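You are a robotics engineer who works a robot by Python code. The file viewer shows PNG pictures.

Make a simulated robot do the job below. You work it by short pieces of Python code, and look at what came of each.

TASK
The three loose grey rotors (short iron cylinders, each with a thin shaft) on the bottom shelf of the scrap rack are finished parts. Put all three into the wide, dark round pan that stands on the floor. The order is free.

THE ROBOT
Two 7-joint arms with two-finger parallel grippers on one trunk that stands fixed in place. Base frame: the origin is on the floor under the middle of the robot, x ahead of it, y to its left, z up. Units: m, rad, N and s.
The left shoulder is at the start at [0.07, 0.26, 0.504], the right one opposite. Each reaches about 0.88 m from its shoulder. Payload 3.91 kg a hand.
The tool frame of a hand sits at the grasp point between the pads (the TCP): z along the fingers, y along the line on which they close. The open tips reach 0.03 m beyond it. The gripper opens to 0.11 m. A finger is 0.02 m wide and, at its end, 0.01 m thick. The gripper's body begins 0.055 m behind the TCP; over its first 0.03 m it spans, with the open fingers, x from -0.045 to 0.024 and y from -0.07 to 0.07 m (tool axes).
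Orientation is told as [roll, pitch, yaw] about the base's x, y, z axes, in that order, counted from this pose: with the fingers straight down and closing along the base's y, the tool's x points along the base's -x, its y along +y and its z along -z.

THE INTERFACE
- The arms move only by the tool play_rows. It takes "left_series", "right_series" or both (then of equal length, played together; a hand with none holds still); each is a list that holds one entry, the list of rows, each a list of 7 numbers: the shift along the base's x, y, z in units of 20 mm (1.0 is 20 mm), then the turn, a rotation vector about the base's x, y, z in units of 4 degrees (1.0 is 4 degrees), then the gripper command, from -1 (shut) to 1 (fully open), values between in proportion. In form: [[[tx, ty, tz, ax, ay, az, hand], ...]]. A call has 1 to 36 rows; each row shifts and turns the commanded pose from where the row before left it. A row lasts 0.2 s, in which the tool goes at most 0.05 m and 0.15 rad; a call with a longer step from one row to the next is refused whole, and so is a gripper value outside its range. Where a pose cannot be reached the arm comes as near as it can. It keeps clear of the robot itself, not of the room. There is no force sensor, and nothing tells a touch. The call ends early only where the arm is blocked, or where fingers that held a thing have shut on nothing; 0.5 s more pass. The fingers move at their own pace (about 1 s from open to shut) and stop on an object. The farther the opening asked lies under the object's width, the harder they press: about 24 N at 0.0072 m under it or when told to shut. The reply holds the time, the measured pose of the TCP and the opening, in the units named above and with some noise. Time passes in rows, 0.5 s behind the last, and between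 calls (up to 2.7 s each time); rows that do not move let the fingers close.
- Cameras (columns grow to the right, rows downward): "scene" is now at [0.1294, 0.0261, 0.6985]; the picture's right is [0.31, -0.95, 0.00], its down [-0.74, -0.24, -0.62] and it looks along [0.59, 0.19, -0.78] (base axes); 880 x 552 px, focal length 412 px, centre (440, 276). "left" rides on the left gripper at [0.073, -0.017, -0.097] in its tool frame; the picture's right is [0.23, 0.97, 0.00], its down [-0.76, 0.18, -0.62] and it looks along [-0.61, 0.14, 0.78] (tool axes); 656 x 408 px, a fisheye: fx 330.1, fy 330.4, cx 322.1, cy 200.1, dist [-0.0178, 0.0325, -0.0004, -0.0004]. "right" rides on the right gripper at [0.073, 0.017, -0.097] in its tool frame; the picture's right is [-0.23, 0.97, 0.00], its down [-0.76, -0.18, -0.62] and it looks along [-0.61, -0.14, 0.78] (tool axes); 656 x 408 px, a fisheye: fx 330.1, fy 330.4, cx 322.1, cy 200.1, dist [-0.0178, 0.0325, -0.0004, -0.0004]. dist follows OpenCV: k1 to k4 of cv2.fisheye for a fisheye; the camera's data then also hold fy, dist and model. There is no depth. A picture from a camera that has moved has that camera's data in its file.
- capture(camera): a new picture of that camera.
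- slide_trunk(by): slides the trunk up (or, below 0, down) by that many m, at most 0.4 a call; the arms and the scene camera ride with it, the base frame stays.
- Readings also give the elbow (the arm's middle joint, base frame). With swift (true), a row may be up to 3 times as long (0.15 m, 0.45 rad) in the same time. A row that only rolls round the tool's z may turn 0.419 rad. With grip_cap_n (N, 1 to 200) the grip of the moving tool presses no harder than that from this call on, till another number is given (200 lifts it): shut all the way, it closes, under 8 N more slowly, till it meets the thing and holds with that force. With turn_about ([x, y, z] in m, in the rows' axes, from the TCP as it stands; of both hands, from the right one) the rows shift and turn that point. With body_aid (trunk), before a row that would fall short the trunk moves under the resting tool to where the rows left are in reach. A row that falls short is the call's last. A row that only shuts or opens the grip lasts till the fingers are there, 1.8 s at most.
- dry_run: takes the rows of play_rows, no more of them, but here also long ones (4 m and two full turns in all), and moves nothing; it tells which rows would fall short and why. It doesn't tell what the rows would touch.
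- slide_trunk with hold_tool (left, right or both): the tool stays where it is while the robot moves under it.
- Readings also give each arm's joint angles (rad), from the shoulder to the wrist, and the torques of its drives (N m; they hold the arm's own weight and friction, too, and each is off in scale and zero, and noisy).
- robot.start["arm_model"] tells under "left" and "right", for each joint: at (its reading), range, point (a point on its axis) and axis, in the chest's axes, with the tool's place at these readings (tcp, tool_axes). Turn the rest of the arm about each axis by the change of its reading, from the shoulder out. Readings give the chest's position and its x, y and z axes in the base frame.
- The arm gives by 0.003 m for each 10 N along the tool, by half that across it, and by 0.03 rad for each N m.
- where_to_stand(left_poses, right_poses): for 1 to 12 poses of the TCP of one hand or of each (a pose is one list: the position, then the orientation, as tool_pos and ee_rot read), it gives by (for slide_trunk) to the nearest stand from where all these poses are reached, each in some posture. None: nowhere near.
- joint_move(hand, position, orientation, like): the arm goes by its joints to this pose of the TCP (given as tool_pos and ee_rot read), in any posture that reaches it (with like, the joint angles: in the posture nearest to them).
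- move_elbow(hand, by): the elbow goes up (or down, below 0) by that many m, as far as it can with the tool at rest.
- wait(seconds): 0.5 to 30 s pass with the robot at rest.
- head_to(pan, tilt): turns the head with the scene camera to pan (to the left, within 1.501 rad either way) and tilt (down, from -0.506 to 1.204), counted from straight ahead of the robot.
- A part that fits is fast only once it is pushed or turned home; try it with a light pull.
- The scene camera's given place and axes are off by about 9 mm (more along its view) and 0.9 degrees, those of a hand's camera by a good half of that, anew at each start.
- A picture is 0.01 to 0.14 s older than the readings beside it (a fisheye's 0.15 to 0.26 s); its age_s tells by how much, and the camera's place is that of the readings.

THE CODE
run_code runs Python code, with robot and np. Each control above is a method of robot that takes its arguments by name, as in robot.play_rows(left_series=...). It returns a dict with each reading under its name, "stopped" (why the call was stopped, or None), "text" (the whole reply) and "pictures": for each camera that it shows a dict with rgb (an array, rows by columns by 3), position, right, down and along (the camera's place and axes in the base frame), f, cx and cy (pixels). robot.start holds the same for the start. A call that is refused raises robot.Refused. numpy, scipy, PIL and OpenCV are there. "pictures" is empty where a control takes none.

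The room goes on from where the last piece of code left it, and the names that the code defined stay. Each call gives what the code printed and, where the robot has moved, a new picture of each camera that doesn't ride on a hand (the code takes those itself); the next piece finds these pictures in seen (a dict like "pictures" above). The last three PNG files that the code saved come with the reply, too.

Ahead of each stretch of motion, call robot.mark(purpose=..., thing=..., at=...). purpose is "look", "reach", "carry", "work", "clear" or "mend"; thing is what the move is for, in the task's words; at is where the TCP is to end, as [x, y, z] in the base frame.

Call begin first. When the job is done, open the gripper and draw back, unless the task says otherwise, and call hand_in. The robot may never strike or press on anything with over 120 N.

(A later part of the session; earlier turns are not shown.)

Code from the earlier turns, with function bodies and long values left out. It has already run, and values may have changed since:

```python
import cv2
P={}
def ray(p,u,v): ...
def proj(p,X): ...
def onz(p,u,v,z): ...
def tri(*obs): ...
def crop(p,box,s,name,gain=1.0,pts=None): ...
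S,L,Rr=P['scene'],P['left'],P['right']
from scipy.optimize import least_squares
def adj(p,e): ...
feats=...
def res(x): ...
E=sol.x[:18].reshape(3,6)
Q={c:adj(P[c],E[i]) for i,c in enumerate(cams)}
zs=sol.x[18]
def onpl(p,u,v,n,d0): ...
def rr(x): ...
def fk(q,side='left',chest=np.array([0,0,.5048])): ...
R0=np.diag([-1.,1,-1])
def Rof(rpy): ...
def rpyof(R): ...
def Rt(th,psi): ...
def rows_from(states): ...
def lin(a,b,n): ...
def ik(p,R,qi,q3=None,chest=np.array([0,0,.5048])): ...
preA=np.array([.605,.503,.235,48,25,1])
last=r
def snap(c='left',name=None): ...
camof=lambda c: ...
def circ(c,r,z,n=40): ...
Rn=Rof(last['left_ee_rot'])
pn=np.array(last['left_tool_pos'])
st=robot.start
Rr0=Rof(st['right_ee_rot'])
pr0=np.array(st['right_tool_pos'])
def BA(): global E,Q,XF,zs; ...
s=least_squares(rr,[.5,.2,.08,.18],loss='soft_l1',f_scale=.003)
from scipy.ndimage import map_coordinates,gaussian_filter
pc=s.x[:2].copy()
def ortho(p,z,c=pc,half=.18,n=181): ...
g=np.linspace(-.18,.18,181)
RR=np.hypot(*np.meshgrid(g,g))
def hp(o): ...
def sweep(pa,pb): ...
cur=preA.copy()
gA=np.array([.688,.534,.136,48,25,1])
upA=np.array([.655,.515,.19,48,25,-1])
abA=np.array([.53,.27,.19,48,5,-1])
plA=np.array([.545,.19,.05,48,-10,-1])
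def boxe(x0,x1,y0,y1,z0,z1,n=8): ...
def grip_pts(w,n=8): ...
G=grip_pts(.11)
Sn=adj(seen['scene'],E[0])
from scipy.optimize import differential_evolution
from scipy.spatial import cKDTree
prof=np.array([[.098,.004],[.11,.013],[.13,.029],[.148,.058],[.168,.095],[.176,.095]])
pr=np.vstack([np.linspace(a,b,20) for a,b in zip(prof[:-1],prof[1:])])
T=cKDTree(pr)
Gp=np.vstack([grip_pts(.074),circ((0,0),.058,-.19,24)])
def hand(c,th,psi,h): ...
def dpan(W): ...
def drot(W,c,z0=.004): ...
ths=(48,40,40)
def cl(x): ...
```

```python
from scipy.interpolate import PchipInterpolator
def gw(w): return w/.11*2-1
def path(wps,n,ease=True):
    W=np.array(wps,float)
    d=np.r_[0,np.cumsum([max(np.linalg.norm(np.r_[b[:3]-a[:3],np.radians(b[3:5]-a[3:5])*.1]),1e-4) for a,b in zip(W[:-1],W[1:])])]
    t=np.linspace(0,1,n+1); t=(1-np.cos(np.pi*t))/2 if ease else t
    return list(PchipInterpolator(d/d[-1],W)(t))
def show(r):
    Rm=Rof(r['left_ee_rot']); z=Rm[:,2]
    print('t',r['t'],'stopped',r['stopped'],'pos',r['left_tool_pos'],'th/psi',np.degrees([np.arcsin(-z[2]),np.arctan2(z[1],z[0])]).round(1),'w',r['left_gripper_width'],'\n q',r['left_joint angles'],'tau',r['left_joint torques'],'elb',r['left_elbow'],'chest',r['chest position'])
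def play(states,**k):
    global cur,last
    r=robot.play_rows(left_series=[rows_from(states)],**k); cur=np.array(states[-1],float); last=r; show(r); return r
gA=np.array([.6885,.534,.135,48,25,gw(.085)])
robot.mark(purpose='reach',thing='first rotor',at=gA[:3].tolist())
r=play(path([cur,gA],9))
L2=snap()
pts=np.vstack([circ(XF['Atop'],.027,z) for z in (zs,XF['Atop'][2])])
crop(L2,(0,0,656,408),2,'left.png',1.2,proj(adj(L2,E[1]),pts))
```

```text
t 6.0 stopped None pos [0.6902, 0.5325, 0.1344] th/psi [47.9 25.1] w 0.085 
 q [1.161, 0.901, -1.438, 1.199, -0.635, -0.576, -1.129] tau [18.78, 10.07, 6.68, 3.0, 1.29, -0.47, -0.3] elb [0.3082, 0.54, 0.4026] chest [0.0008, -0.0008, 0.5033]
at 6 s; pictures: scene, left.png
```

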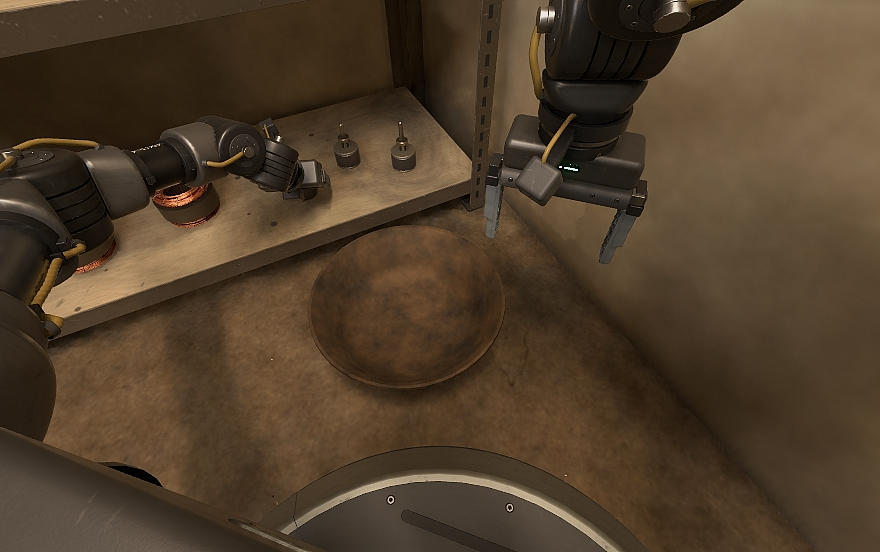

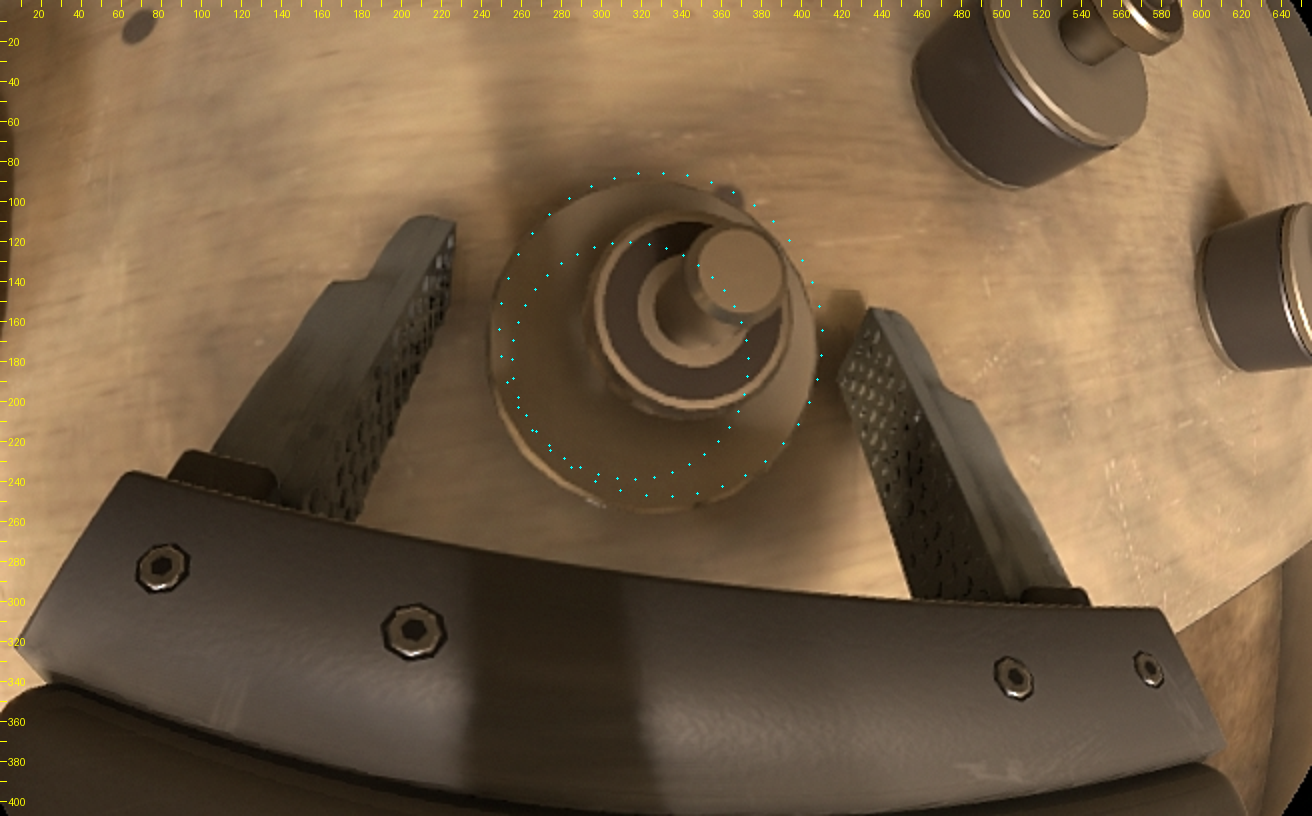

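```python
def shut():
    b=cur.copy(); b[5]=-1; return play([cur,b])
shut()
L3=snap()
def tcp_for(c,psi,back,z): return np.r_[np.array(c)-back*np.array([np.cos(np.radians(psi)),np.sin(np.radians(psi))]),z]
cA=pc+.06*np.array([np.cos(np.radians(-5)),np.sin(np.radians(-5))])
plA=np.r_[tcp_for(cA,-5,.007,.042),48,-5,-1]; print(plA)
wps=[cur,[.672,.522,.18,48,24,-1],[.61,.39,.195,48,12,-1],[.568,.255,.17,48,0,-1],[plA[0]-.003,plA[1],.10,48,-5,-1],plA]
stA=path(wps,24)
print(np.abs(rows_from(stA)).max(0)); print(robot.dry_run(left_series=[rows_from(stA)])['text'])
```

```text
t 7.8 stopped None pos [0.6891, 0.533, 0.1353] th/psi [47.9 25.2] w 0.0555 
 q [1.161, 0.902, -1.438, 1.199, -0.637, -0.578, -1.127] tau [21.69, 7.84, 8.31, 3.86, 1.61, -0.38, -0.43] elb [0.3082, 0.54, 0.4026] chest [0.0009, -0.0007, 0.5033]
[ 0.572  0.228  0.042 48.    -5.    -1.   ]
[0.624 1.662 1.31  0.    0.    0.712 1.   ]
every row is in reach
at 8 s; pictures: scene, left.png
```

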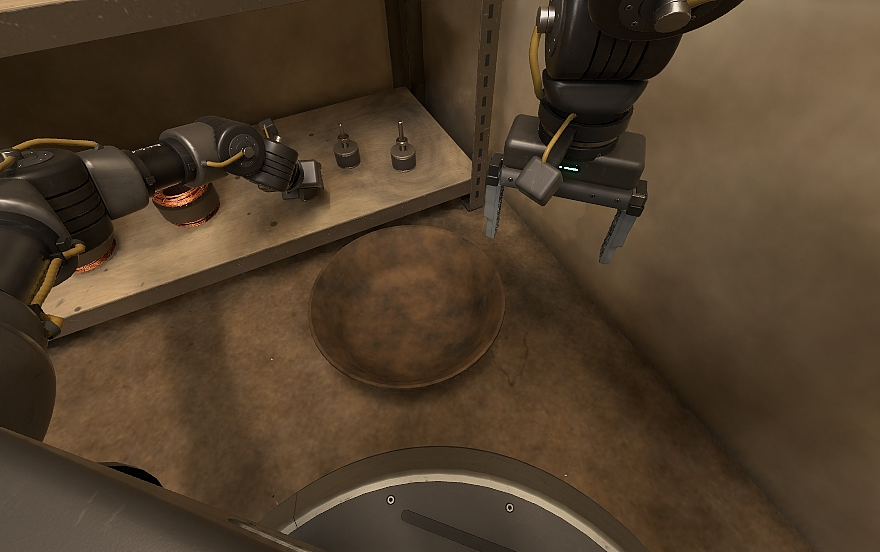

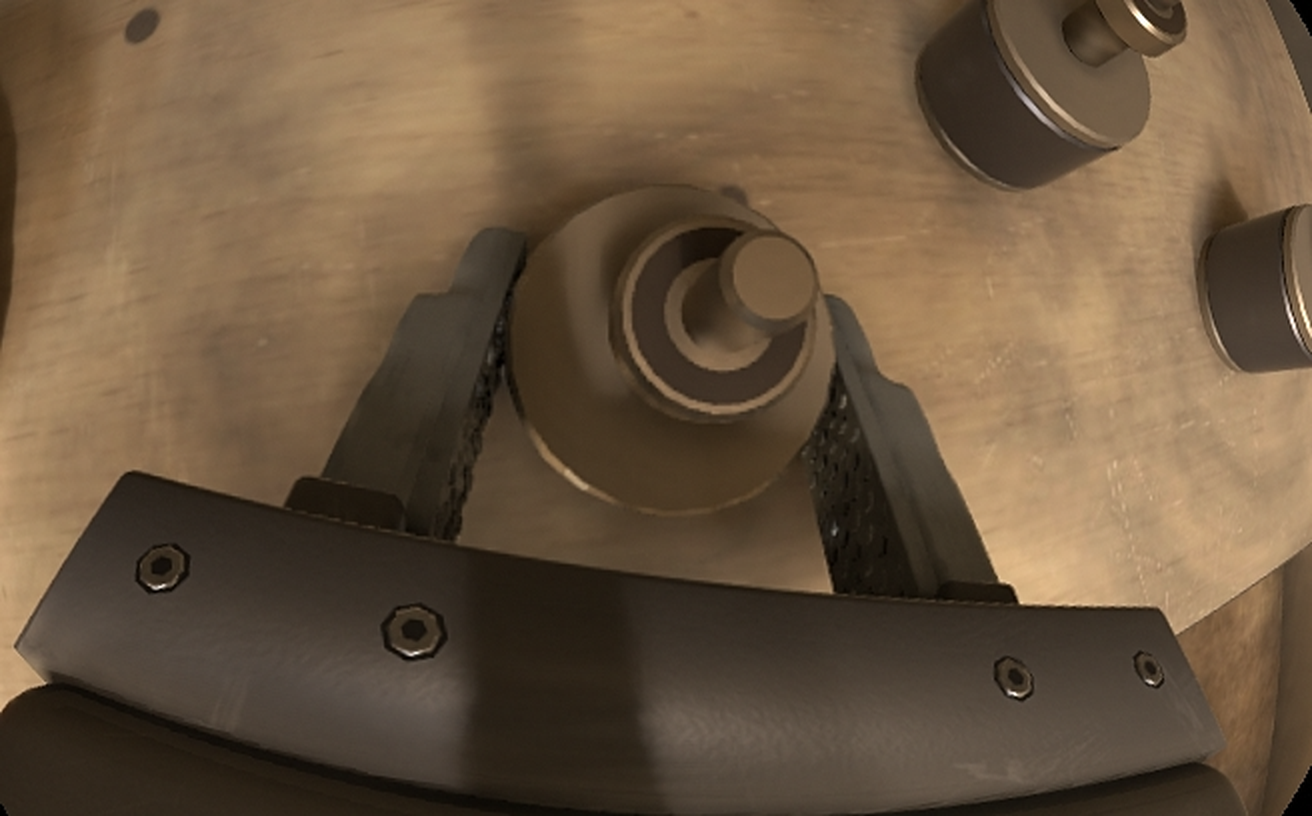

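```python
robot.mark(purpose='carry',thing='first rotor',at=plA[:3].tolist())
r=play(stA)
L4=snap(); R4=snap('right')
```

```text
t 13.0 stopped None pos [0.5718, 0.2273, 0.0433] th/psi [48.3 -4.6] w 0.0555 
 q [0.969, 0.707, -1.644, 1.738, -0.325, -0.937, -1.302] tau [19.38, 5.53, 8.73, 7.14, 1.97, -0.41, -0.42] elb [0.3205, 0.479, 0.331] chest [0.0004, 0.001, 0.5028]
at 13 s; pictures: scene, left.png, right.png
```

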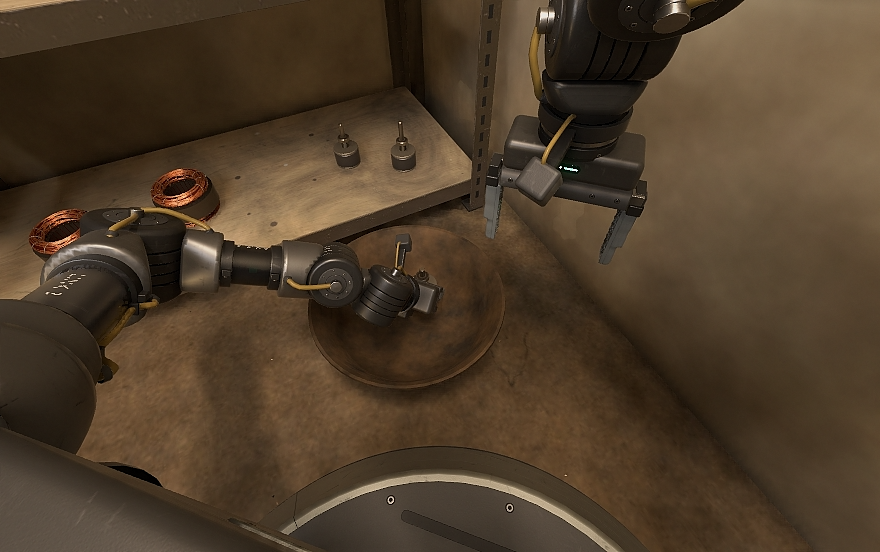

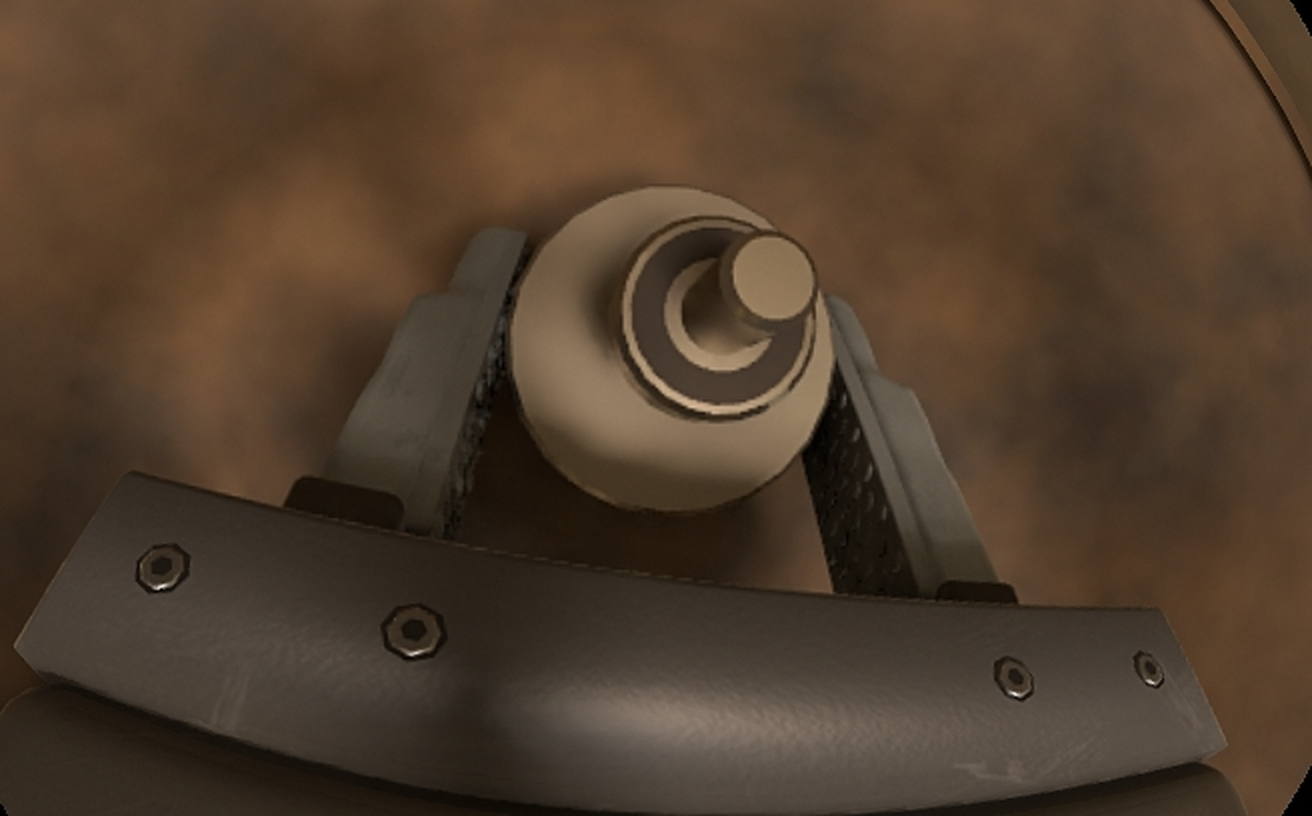

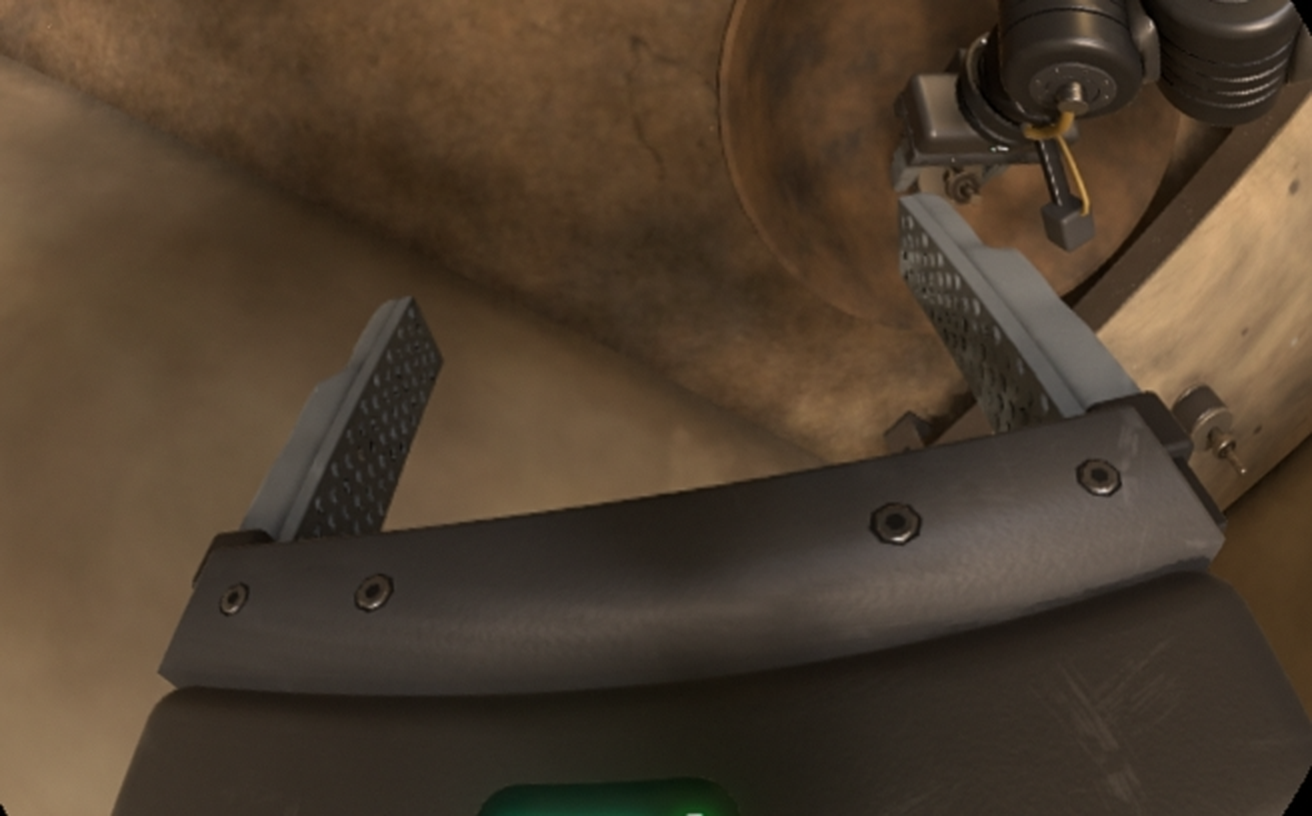

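```python
P['L2']=L2
feats['s4'][0].append(('L2',68.5,12.5)); feats['s5'][0].append(('L2',363.5,97)); feats['Atop'][0].append(('L2',326,173)); feats['Btop'][0].append(('L2',541,18))
BA()
s=least_squares(rr,[.5,.2,.08,.18],loss='soft_l1',f_scale=.003); print('pan',s.x*1000)
sweep(Q['scene'],Q['right']);sweep(Q['scene'],Q['left']);sweep(Q['left'],Q['right'])
# torque a 7.5 N load would add
def jt(q,F=np.array([0,0,7.5])):
    q=np.array(q); return np.array([(fk(q+np.eye(7)[i]*1e-4)[0]-fk(q)[0])@F/1e-4 for i in range(7)])
print(jt(last['left_joint angles']))
```

```text
4413.821789566334 [[ -2.708 -22.875  50.499 -10.331 -61.963 -20.321]
 [ -2.113  -3.105  16.735 -28.091  -5.335   8.349]
 [-14.428   7.523   1.463   0.148  74.761 -21.559]] 0.16189353689138997 [ 9.267 54.491 26.982]
Atop [689.3 538.3 156.6] [0.8 0.5 1.6]
Btop [780.2 508.2 166.9] [1.7 0.8 1.6]
Btip [770.8 499.8 232.1] [7.7 7.6 5.8]
Atip [664.  528.1 229.2] [2.  0.7 3. ]
Ctop [798.2 388.8 171.4] [2.5 1.5 2.3]
Ctip [800.  388.2 226.7] [2.4 1.5 1.8]
pan [511.954 253.349 122.369 160.965]
[ 0.064  0.088 -0.02   0.058 -0.014 -0.02   0.088] [ 0.261  0.028  0.11   0.012 -0.044  0.178  0.209]
[0.044 0.046 0.044 0.066 0.062 0.056 0.02 ] [0.767 0.685 0.606 0.621 0.242 0.329 0.31 ]
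[ 0.048  0.024  0.078 -0.014  0.04   0.056  0.068] [0.335 0.221 0.342 0.262 0.464 0.209 0.128]
[ 3.765 -0.135  2.597  1.048  0.915 -0.255 -0.   ]
at 13 s; pictures: none, as the robot has not moved
```

```python
feats['s4'][0].pop(); feats['s2'][0].append(('L2',68.5,12.5))
BA()
s=least_squares(rr,[.5,.2,.08,.18],loss='soft_l1',f_scale=.003); print('pan',s.x*1000)
sweep(Q['scene'],Q['right']);sweep(Q['scene'],Q['left']);sweep(Q['left'],Q['right'])
for n in ('s1','s2','s5','Atop','Btop'): print(n,tri(*[(Q[c],u,v) for c,u,v in feats[n][0] if camof(c)==1]))
```

```text
31.172465230431747 [[ -3.95   -0.238  11.495  -6.678 -15.169   3.773]
 [ -2.335  -0.896  13.575  -0.16   -4.76   -2.656]
 [ -4.03    4.516   2.391  -8.927   1.299   1.498]] 0.0984790318382878 [ 9.417 55.198 28.963]
Atop [694.  538.1 142.6] [0.8 0.5 1.8]
Btop [825.  496.1 140.9] [2.1 0.9 1.8]
Btip [824.7 497.6 194.6] [9.9 8.6 7.2]
Atip [697.  536.5 187.5] [2.6 0.9 3.6]
Ctop [847.  367.3 140.8] [3.  1.7 2.6]
Ctip [845.6 366.7 208.5] [2.9 1.7 2.1]
pan [518.37  233.024  93.318 172.867]
[0.008 0.008 0.008 0.008 0.016 0.032 0.066] [0.982 0.969 0.961 0.963 0.934 0.897 0.879]
[0.004 0.004 0.004 0.004 0.012 0.034 0.066] [0.861 0.849 0.849 0.821 0.67  0.415 0.375]
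[0.008 0.006 0.006 0.006 0.016 0.032 0.068] [0.856 0.83  0.82  0.749 0.74  0.508 0.392]
s1 (array([0.596, 0.554, 0.097]), [0.001, 0.001])
s2 (array([0.695, 0.711, 0.099]), [0.0007, 0.0007])
s5 (array([0.69 , 0.543, 0.208]), [0.0])
Atop (array([0.694, 0.538, 0.145]), [0.0002, 0.0009, 0.0008])
Btop (array([0.83 , 0.494, 0.137]), [0.001, 0.001])
at 13 s; pictures: none, as the robot has not moved
```

```python
robot.mark(purpose='clear',thing='first rotor',at=[.56,.232,.13])
o=cur.copy(); o[5]=gw(.076)
preC=np.r_[tcp_for((.847,.367),8,.009+.085,.133+.085*np.tan(np.radians(40))),40,8,gw(.085)]; print(preC)
stt=path([o,[.562,.229,.09,47,-5,gw(.076)],[.585,.248,.175,45,-2,gw(.08)],[.67,.31,.208,42,4,gw(.085)],preC],16)
print(robot.dry_run(left_series=[rows_from(stt)])['text'])
play([cur,o])
robot.mark(purpose='reach',thing='second rotor',at=preC[:3].tolist())
play(stt)
L5=snap()
pts=np.vstack([circ(XF[k],.027,z) for k in ('Btop','Ctop') for z in (zs,.142)])
crop(L5,(0,0,656,408),2,'left.png',1.2,proj(adj(L5,E[1]),pts))
```

```text
[ 0.754  0.354  0.204 40.     8.     0.545]
every row is in reach
t 14.5 stopped None pos [0.5702, 0.2272, 0.0422] th/psi [47.9 -4.5] w 0.0759 
 q [0.965, 0.707, -1.655, 1.737, -0.298, -0.941, -1.319] tau [17.23, 6.88, 6.77, 5.5, 1.13, -0.08, -0.25] elb [0.3199, 0.4827, 0.3308] chest [0.0001, 0.0009, 0.5028]
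t 18.0 stopped None pos [0.7542, 0.3542, 0.2052] th/psi [40.1  7.8] w 0.0845 
 q [1.255, 0.707, -1.429, 1.326, -0.616, -0.686, -1.236] tau [21.79, 4.77, 7.0, 3.92, 1.49, -0.34, -0.37] elb [0.3654, 0.484, 0.4116] chest [0.0001, 0.0009, 0.5033]
at 18 s; pictures: scene, left.png
```

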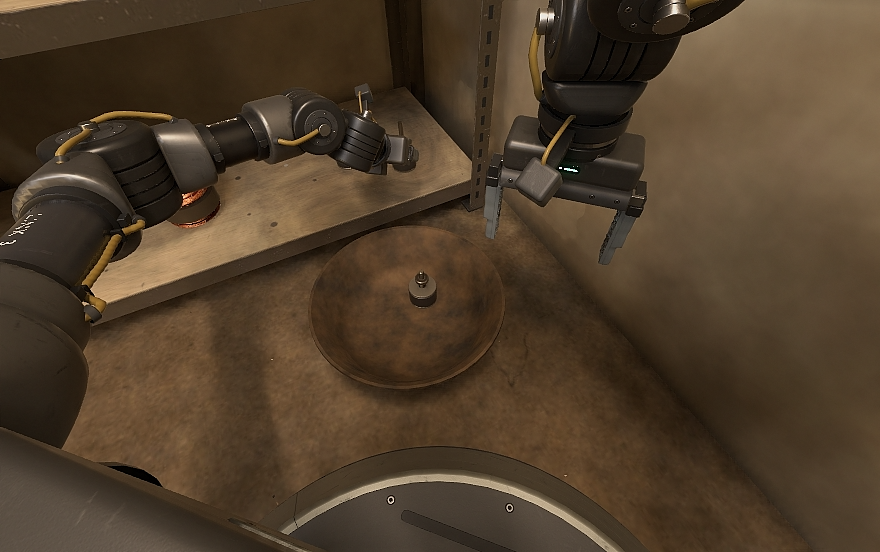

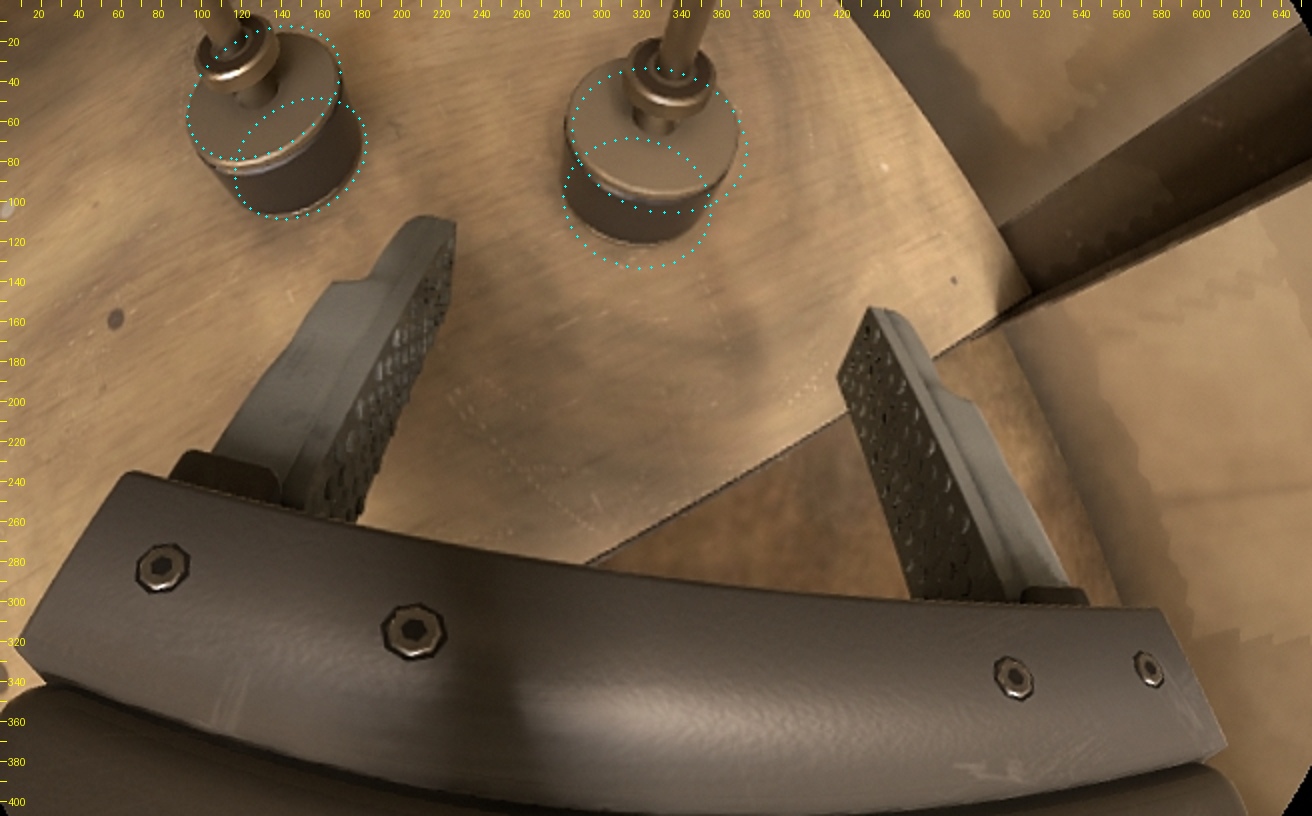

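```python
P['L5']=L5
feats['Ctop'][0].append(('L5',326,60.5)); feats['Btop'][0].append(('L5',130.5,46)); feats['s5'][0].append(('L5',57.5,159))
BA()
print(onz(Q['L5'],326,60.5,.139),onz(Q['L5'],130.5,46,.139))
cC=onz(Q['L5'],326,60.5,.139)[:2]
gC=np.r_[tcp_for(cC,8,.011,.1325),39,8,gw(.08)]; gC[1]+=.001; print(gC)
stt=path([cur,gC],9)
d=robot.dry_run(left_series=[rows_from(stt)])['text']; print(d)
if 'every row' in d:
    robot.mark(purpose='reach',thing='second rotor',at=gC[:3].tolist())
    play(stt)
    L6=snap()
    pts=np.vstack([circ(cC,.026,z) for z in (zs,.139)])
    crop(L6,(0,0,656,408),2,'left.png',1.2,proj(adj(L6,E[1]),pts))
```

```text
42.46797678955078 [[ -4.476  -0.523  11.353  -5.86  -14.487   0.734]
 [ -2.272  -0.645  13.634   1.112  -4.83   -5.297]
 [ -4.061   4.518   2.392  -9.287   1.653   0.925]] 0.09826079738491725 [ 9.407 55.174 28.861]
Atop [693.8 538.  142.8] [0.8 0.5 1.7]
Btop [824.1 496.4 141.1] [1.1 0.6 1.4]
Btip [826.6 500.  193.3] [9.9 8.5 7.2]
Atip [696.4 536.6 188.2] [2.5 0.9 3.5]
Ctop [848.8 370.3 142.9] [1.8 0.7 2.2]
Ctip [845.4 367.6 208.9] [2.8 1.6 2. ]
[0.853 0.371 0.139] [0.825 0.497 0.139]
[ 0.842  0.371  0.133 39.     8.     0.455]
every row is in reach
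t 20.4 stopped None pos [0.8421, 0.3721, 0.1323] th/psi [39.2  8.1] w 0.0816 
 q [1.215, 0.337, -1.506, 0.449, -0.354, -0.232, -1.503] tau [24.73, 3.17, 2.69, 1.71, 1.68, 0.07, -0.4] elb [0.4147, 0.356, 0.3777] chest [0.0001, 0.0009, 0.5033]
at 20 s; pictures: scene, left.png
```

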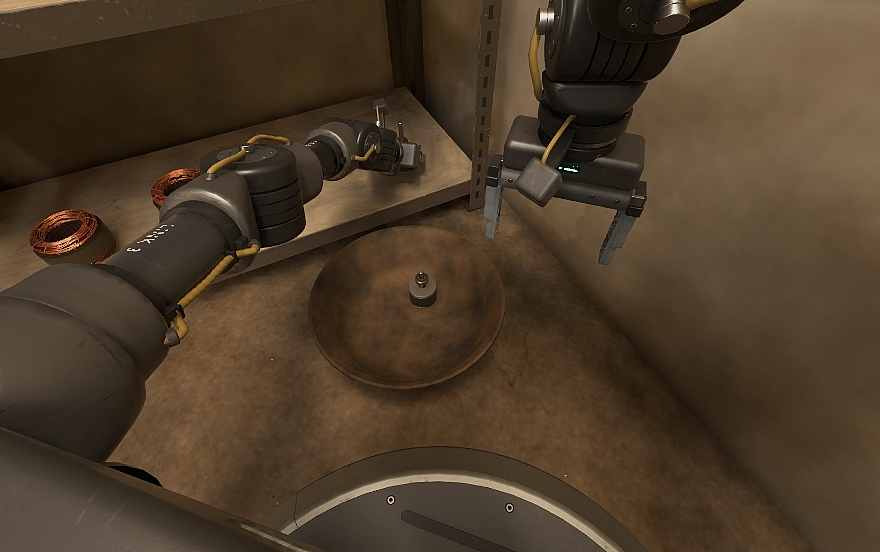

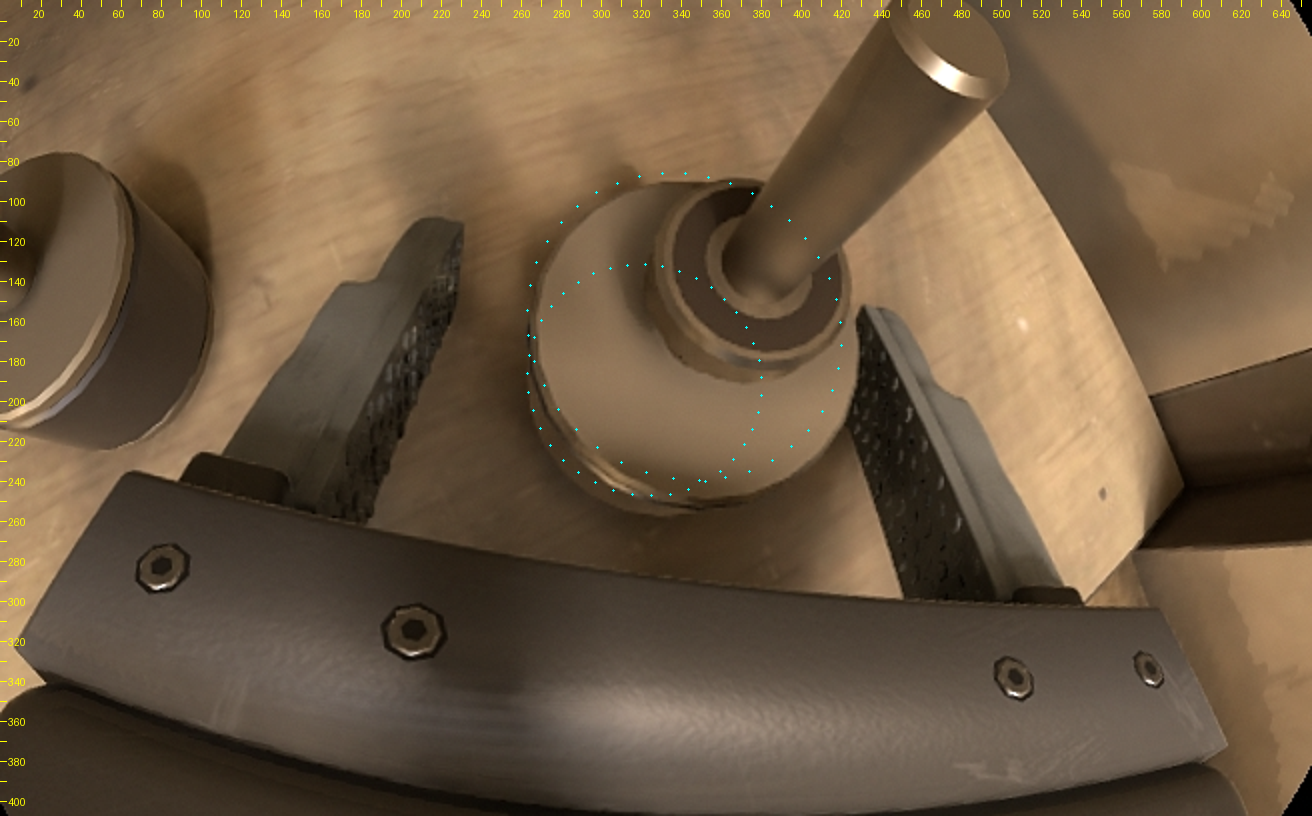

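```python
shut(); L7=snap()
print('A in pan',onz(Q['scene'],422.3,286.5,.049),cA)
cA2=np.array([.576,.2265])
pC=pc+.048*np.array([np.cos(np.radians(-95)),np.sin(np.radians(-95))])
plC=np.r_[tcp_for(pC,-8,.008,.040),39.5,-8,-1]; print(plC)
wps=[cur,[.815,.365,.175,39,8,-1],[.68,.30,.195,39,2,-1],[.535,.205,.175,39.5,-6,-1],[plC[0],plC[1],.10,39.5,-8,-1],plC]
stC=path(wps,25)
def check(sts,others,w=.056):
    Gq=np.vstack([grip_pts(w),circ((0,0),.058,-.19,24)]); o=[]
    for s_ in sts:
        W=s_[:3]+Gq@Rt(s_[3],s_[4]).T
        o.append([dpan(W)]+[drot(np.vstack([W,circ(tcp_for(s_[:2],s_[4],-.008,0),.027,s_[2]-.034)]),c) for c in others])
    return np.array(o).T
print(check(stC,[cA2])); print(check(stC[-1:],[cA2],.07))
print(np.abs(rows_from(stC)).max(0)); print(robot.dry_run(left_series=[rows_from(stC)])['text'])
q,e=ik(plC[:3],Rt(*plC[3:5]),np.array([1,.7,-1.7,1.8,-.4,-1,-1.3]),-1.7); print(q,e,fk(q)[2])
```

```text
t 21.5 stopped None pos [0.8417, 0.372, 0.1319] th/psi [39.1  7.9] w 0.0549 
 q [1.213, 0.34, -1.508, 0.459, -0.353, -0.237, -1.503] tau [25.59, 6.24, 2.97, 1.72, 2.13, -0.26, -0.34] elb [0.4131, 0.3573, 0.3816] chest [0.0002, 0.0009, 0.5033]
A in pan [0.573 0.224 0.049] [0.579 0.228]
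[ 0.507  0.186  0.04  39.5   -8.    -1.   ]
[[0.089 0.09  0.094 0.099 0.104 0.105 0.1   0.096 0.095 0.094 0.078 0.073 0.072 0.081 0.1   0.112 0.11  0.1   0.074 0.051 0.036 0.026 0.019 0.014 0.011 0.01 ]
 [0.116 0.115 0.113 0.116 0.123 0.129 0.128 0.114 0.097 0.084 0.08  0.077 0.051 0.041 0.038 0.032 0.027 0.013 0.016 0.023 0.019 0.013 0.007 0.007 0.007 0.007]]
[[0.01 ]
 [0.006]]
[1.547 1.008 1.337 0.002 0.034 0.412 1.   ]
every row is in reach
[ 0.708  0.685 -1.7    1.886  0.538 -1.048 -2.062] 6.8068531163896705e-06 [[0.07  0.188 0.505]
 [0.07  0.26  0.505]
 [0.127 0.332 0.438]
 [0.27  0.476 0.265]
 [0.32  0.272 0.161]
 [0.362 0.206 0.161]
 [0.404 0.201 0.126]]
at 22 s; pictures: scene, left.png
```

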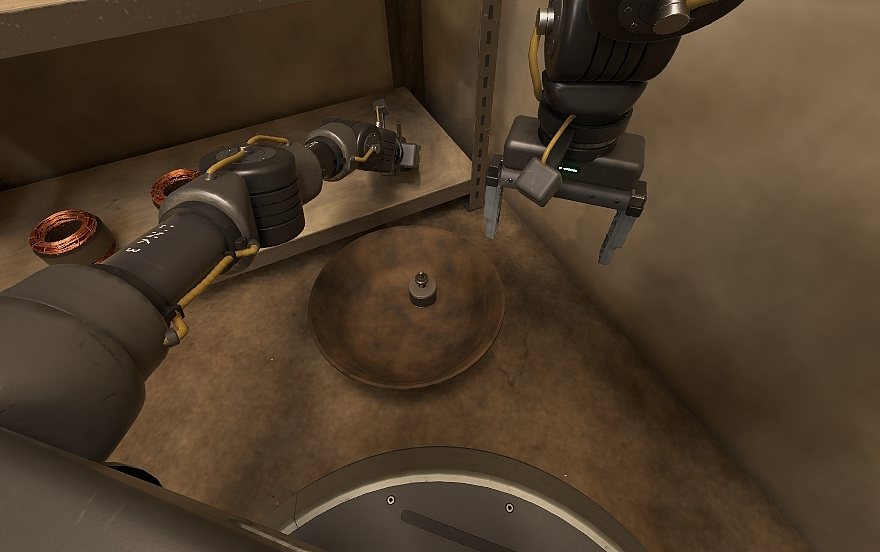

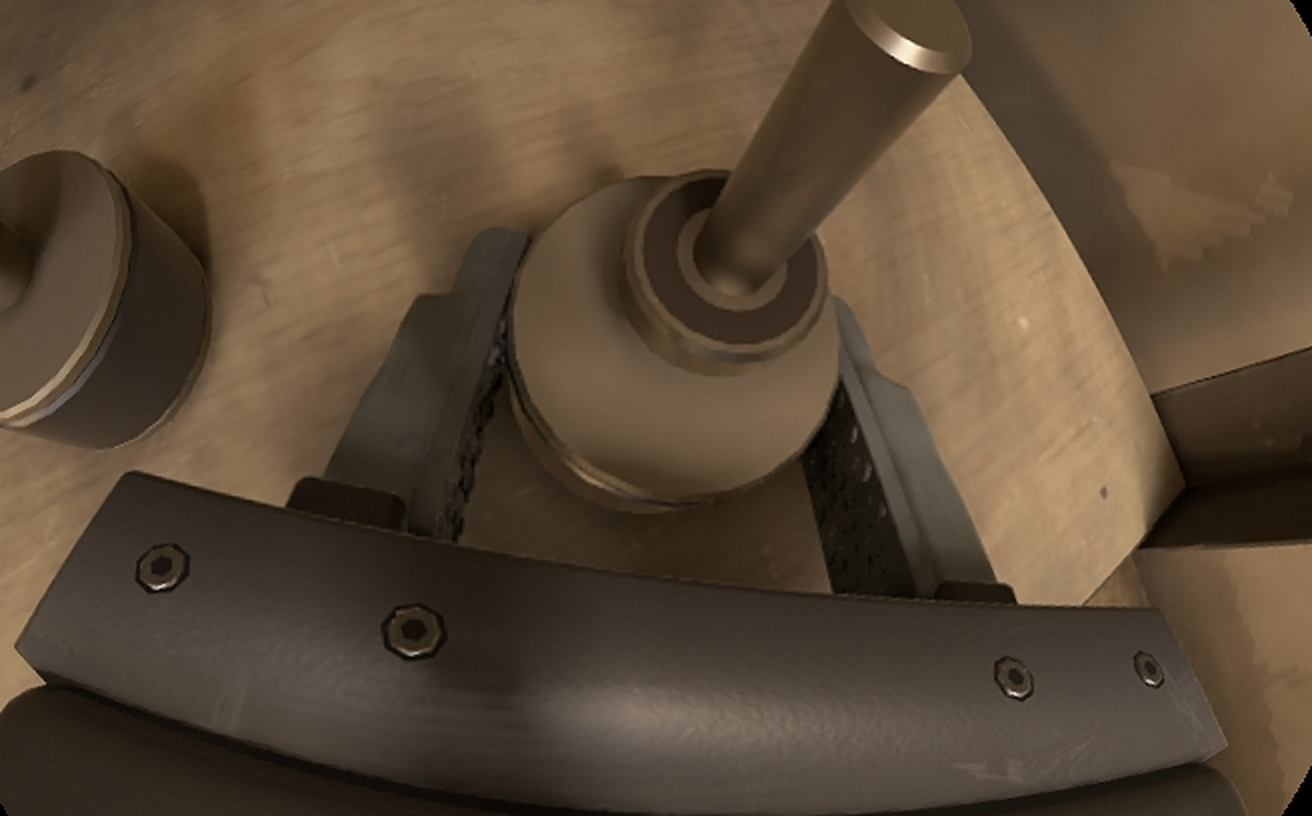

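```python
plC=np.array([.505,.183,.042,45,-10,-1])
wps=[cur,[.815,.365,.175,39,8,-1],[.68,.30,.20,41,2,-1],[.525,.198,.18,44,-8,-1],[plC[0]-.002,plC[1],.10,45,-10,-1],plC]
stC=path(wps,26)
ck=check(stC,[cA2]); print(ck); print(check(stC[-1:],[cA2],.07))
d=robot.dry_run(left_series=[rows_from(stC)])['text']; print(d)
if 'every row' in d and ck.min()>.008:
    robot.mark(purpose='carry',thing='second rotor',at=plC[:3].tolist())
    play(stC); L8=snap(); R8=snap('right')
```

```text
[[0.089 0.09  0.093 0.098 0.103 0.105 0.102 0.098 0.099 0.101 0.085 0.078 0.077 0.082 0.099 0.117 0.115 0.108 0.095 0.073 0.053 0.041 0.031 0.025 0.019 0.014
  0.013]
 [0.116 0.115 0.113 0.115 0.123 0.129 0.13  0.118 0.102 0.091 0.086 0.086 0.062 0.048 0.045 0.041 0.036 0.03  0.026 0.023 0.028 0.021 0.012 0.011 0.011 0.01
  0.01 ]]
[[0.008]
 [0.008]]
every row is in reach
t 27.2 stopped None pos [0.5049, 0.1823, 0.0406] th/psi [ 45.1 -10. ] w 0.0549 
 q [0.953, 0.688, -1.871, 1.913, 0.094, -1.086, -1.548] tau [17.86, 6.05, 7.89, 9.23, 1.81, -0.12, -0.33] elb [0.3158, 0.4796, 0.3153] chest [0.0003, 0.0009, 0.5033]
at 27 s; pictures: scene, left.png, right.png
```

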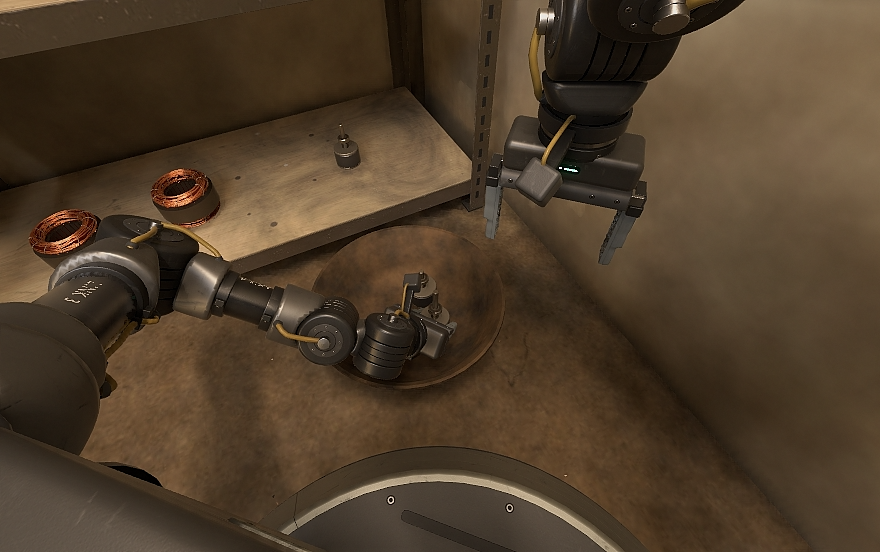

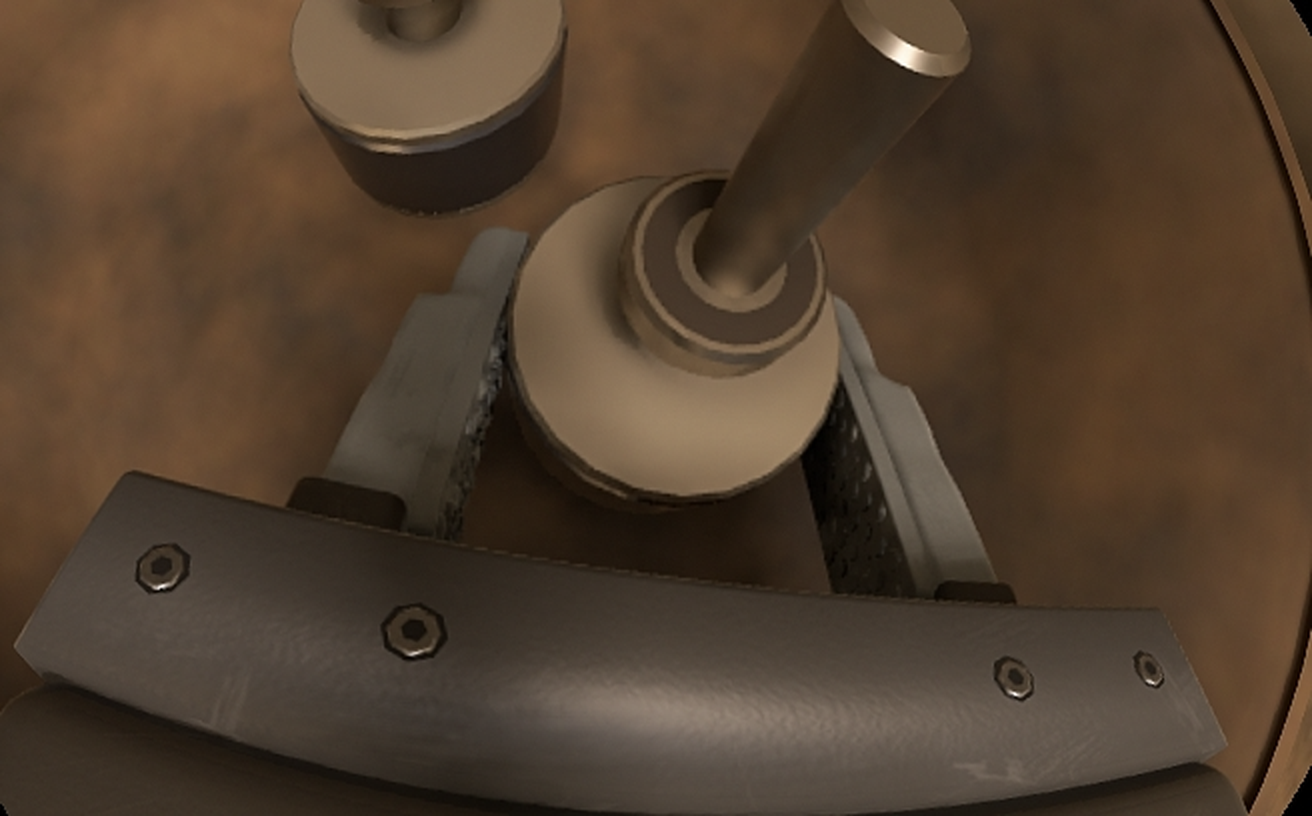

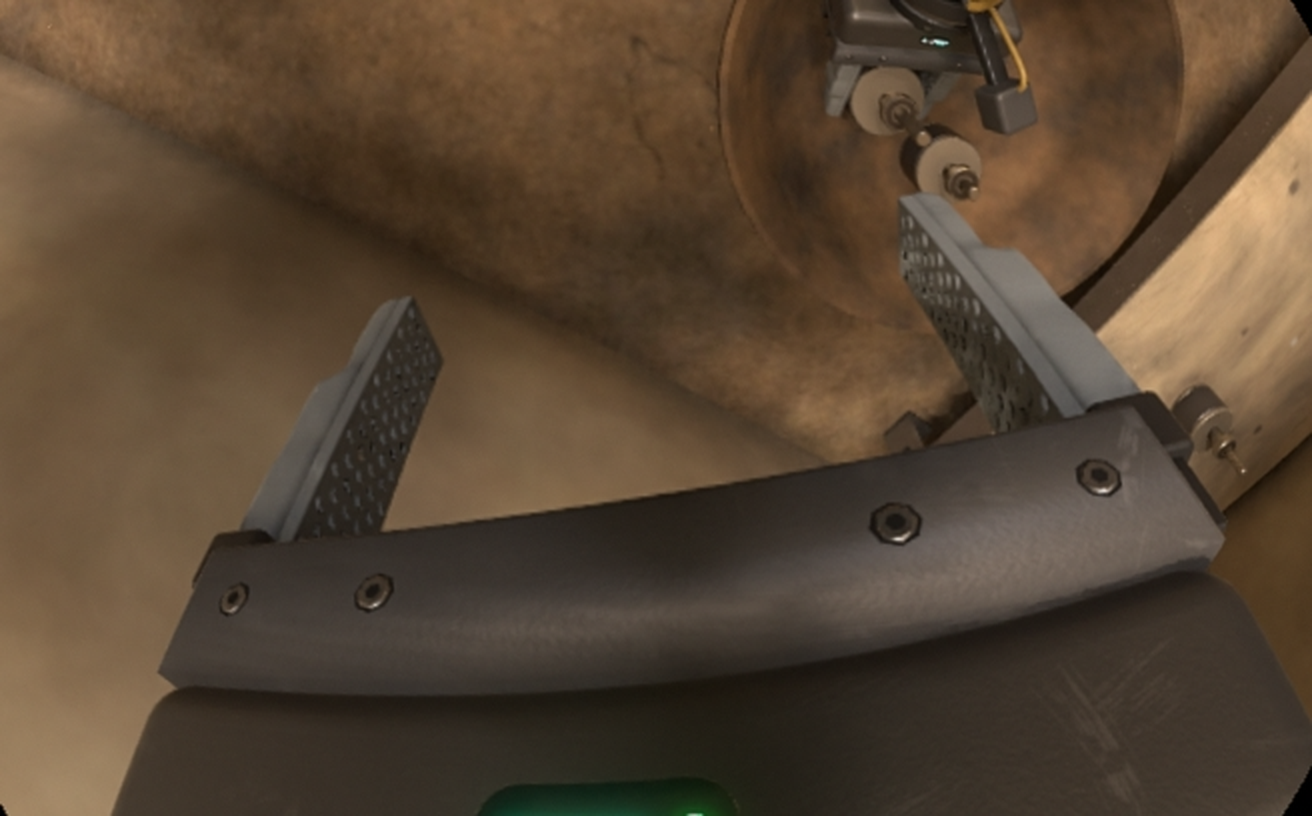

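```python
cB=np.array([.8245,.4965])
o=cur.copy(); o[5]=gw(.069)
preB=np.r_[tcp_for(cB,17.5,.009+.085,.1325+.085*np.tan(np.radians(38))),38,17.5,gw(.085)]; print(preB)
stt=path([o,[.501,.184,.10,45,-10,gw(.072)],[.515,.197,.18,44,-7,gw(.078)],[.63,.355,.212,41,8,gw(.085)],preB],19)
print(np.linalg.norm(np.array(rows_from(stt))[:,:3],axis=1).max()); print(robot.dry_run(left_series=[rows_from(stt)])['text'])
robot.mark(purpose='clear',thing='second rotor',at=cur[:3].tolist())
play([cur,o])
robot.mark(purpose='reach',thing='third rotor',at=preB[:3].tolist())
play(stt)
L9=snap()
pts=np.vstack([circ(cB,.027,z) for z in (zs,.142)])
crop(L9,(0,0,656,408),2,'left.png',1.2,proj(adj(L9,E[1]),pts))
```

```text
[ 0.735  0.468  0.199 38.    17.5    0.545]
2.3835636504947075
every row is in reach
t 27.8 stopped None pos [0.5059, 0.1821, 0.0404] th/psi [ 45.1 -10. ] w 0.069 
 q [0.953, 0.689, -1.868, 1.915, 0.089, -1.086, -1.545] tau [15.05, 6.27, 5.35, 7.04, 1.25, 0.04, -0.44] elb [0.3158, 0.4796, 0.3153] chest [-0.0001, 0.0005, 0.5054]
t 31.9 stopped None pos [0.7336, 0.4691, 0.1978] th/psi [38.1 17.4] w 0.0843 
 q [1.314, 0.86, -1.611, 1.316, -0.503, -0.637, -1.14] tau [19.83, 5.02, 6.92, 2.39, 1.49, -0.39, -0.42] elb [0.3295, 0.5256, 0.4385] chest [-0.0001, 0.0005, 0.5049]
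at 32 s; pictures: scene, left.png
```

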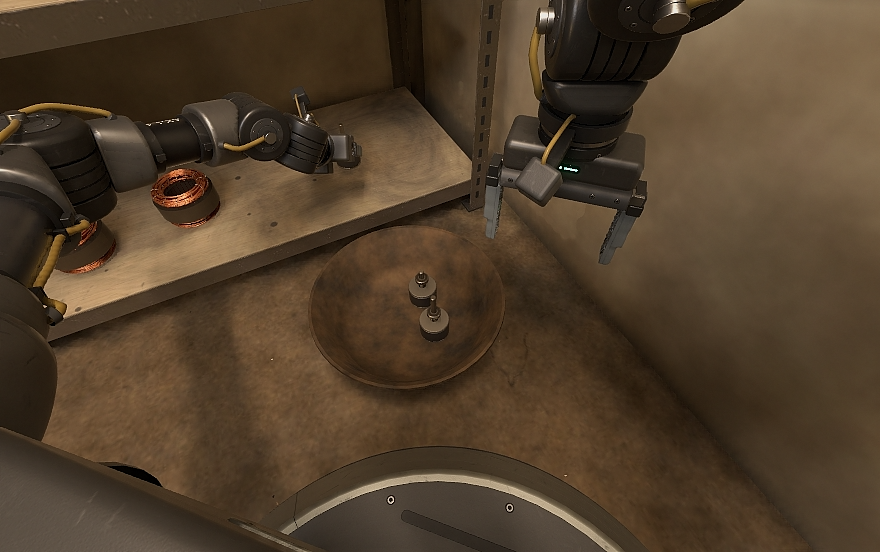

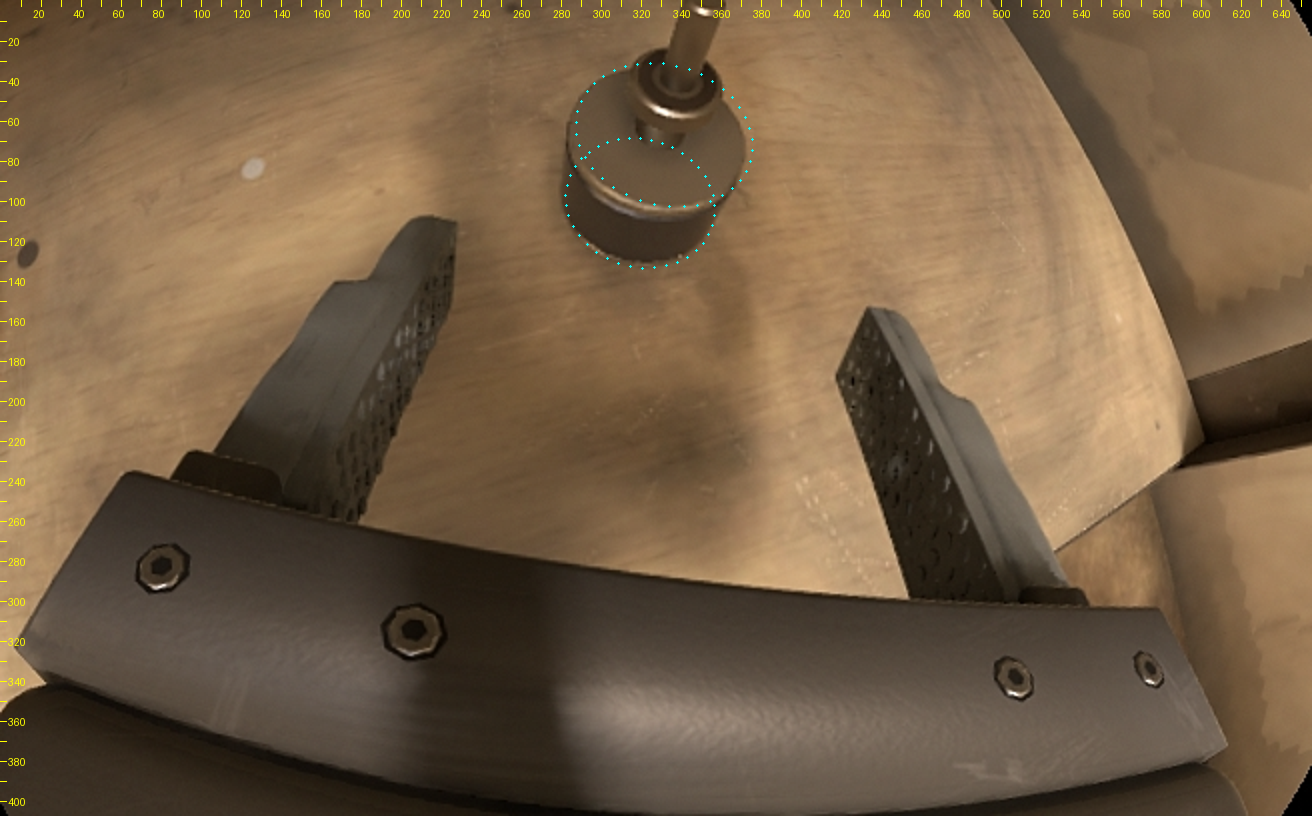

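```python
gB=np.r_[tcp_for(cB,17.5,.009,.133),38.5,17.5,gw(.08)]
stt=path([cur,gB],9)
d=robot.dry_run(left_series=[rows_from(stt)])['text']; print(d)
if 'every row' in d:
    robot.mark(purpose='reach',thing='third rotor',at=gB[:3].tolist())
    play(stt); L10=snap()
```

```text
every row is in reach
t 34.1 stopped None pos [0.8168, 0.4946, 0.1326] th/psi [38.1 17.1] w 0.0811 
 q [1.225, 0.469, -1.644, 0.429, -0.321, -0.175, -1.33] tau [23.55, 4.92, 2.18, 0.13, 1.7, -0.37, -0.37] elb [0.3981, 0.4038, 0.3826] chest [0.0002, -0.0009, 0.5047]
at 34 s; pictures: scene, left.png
```

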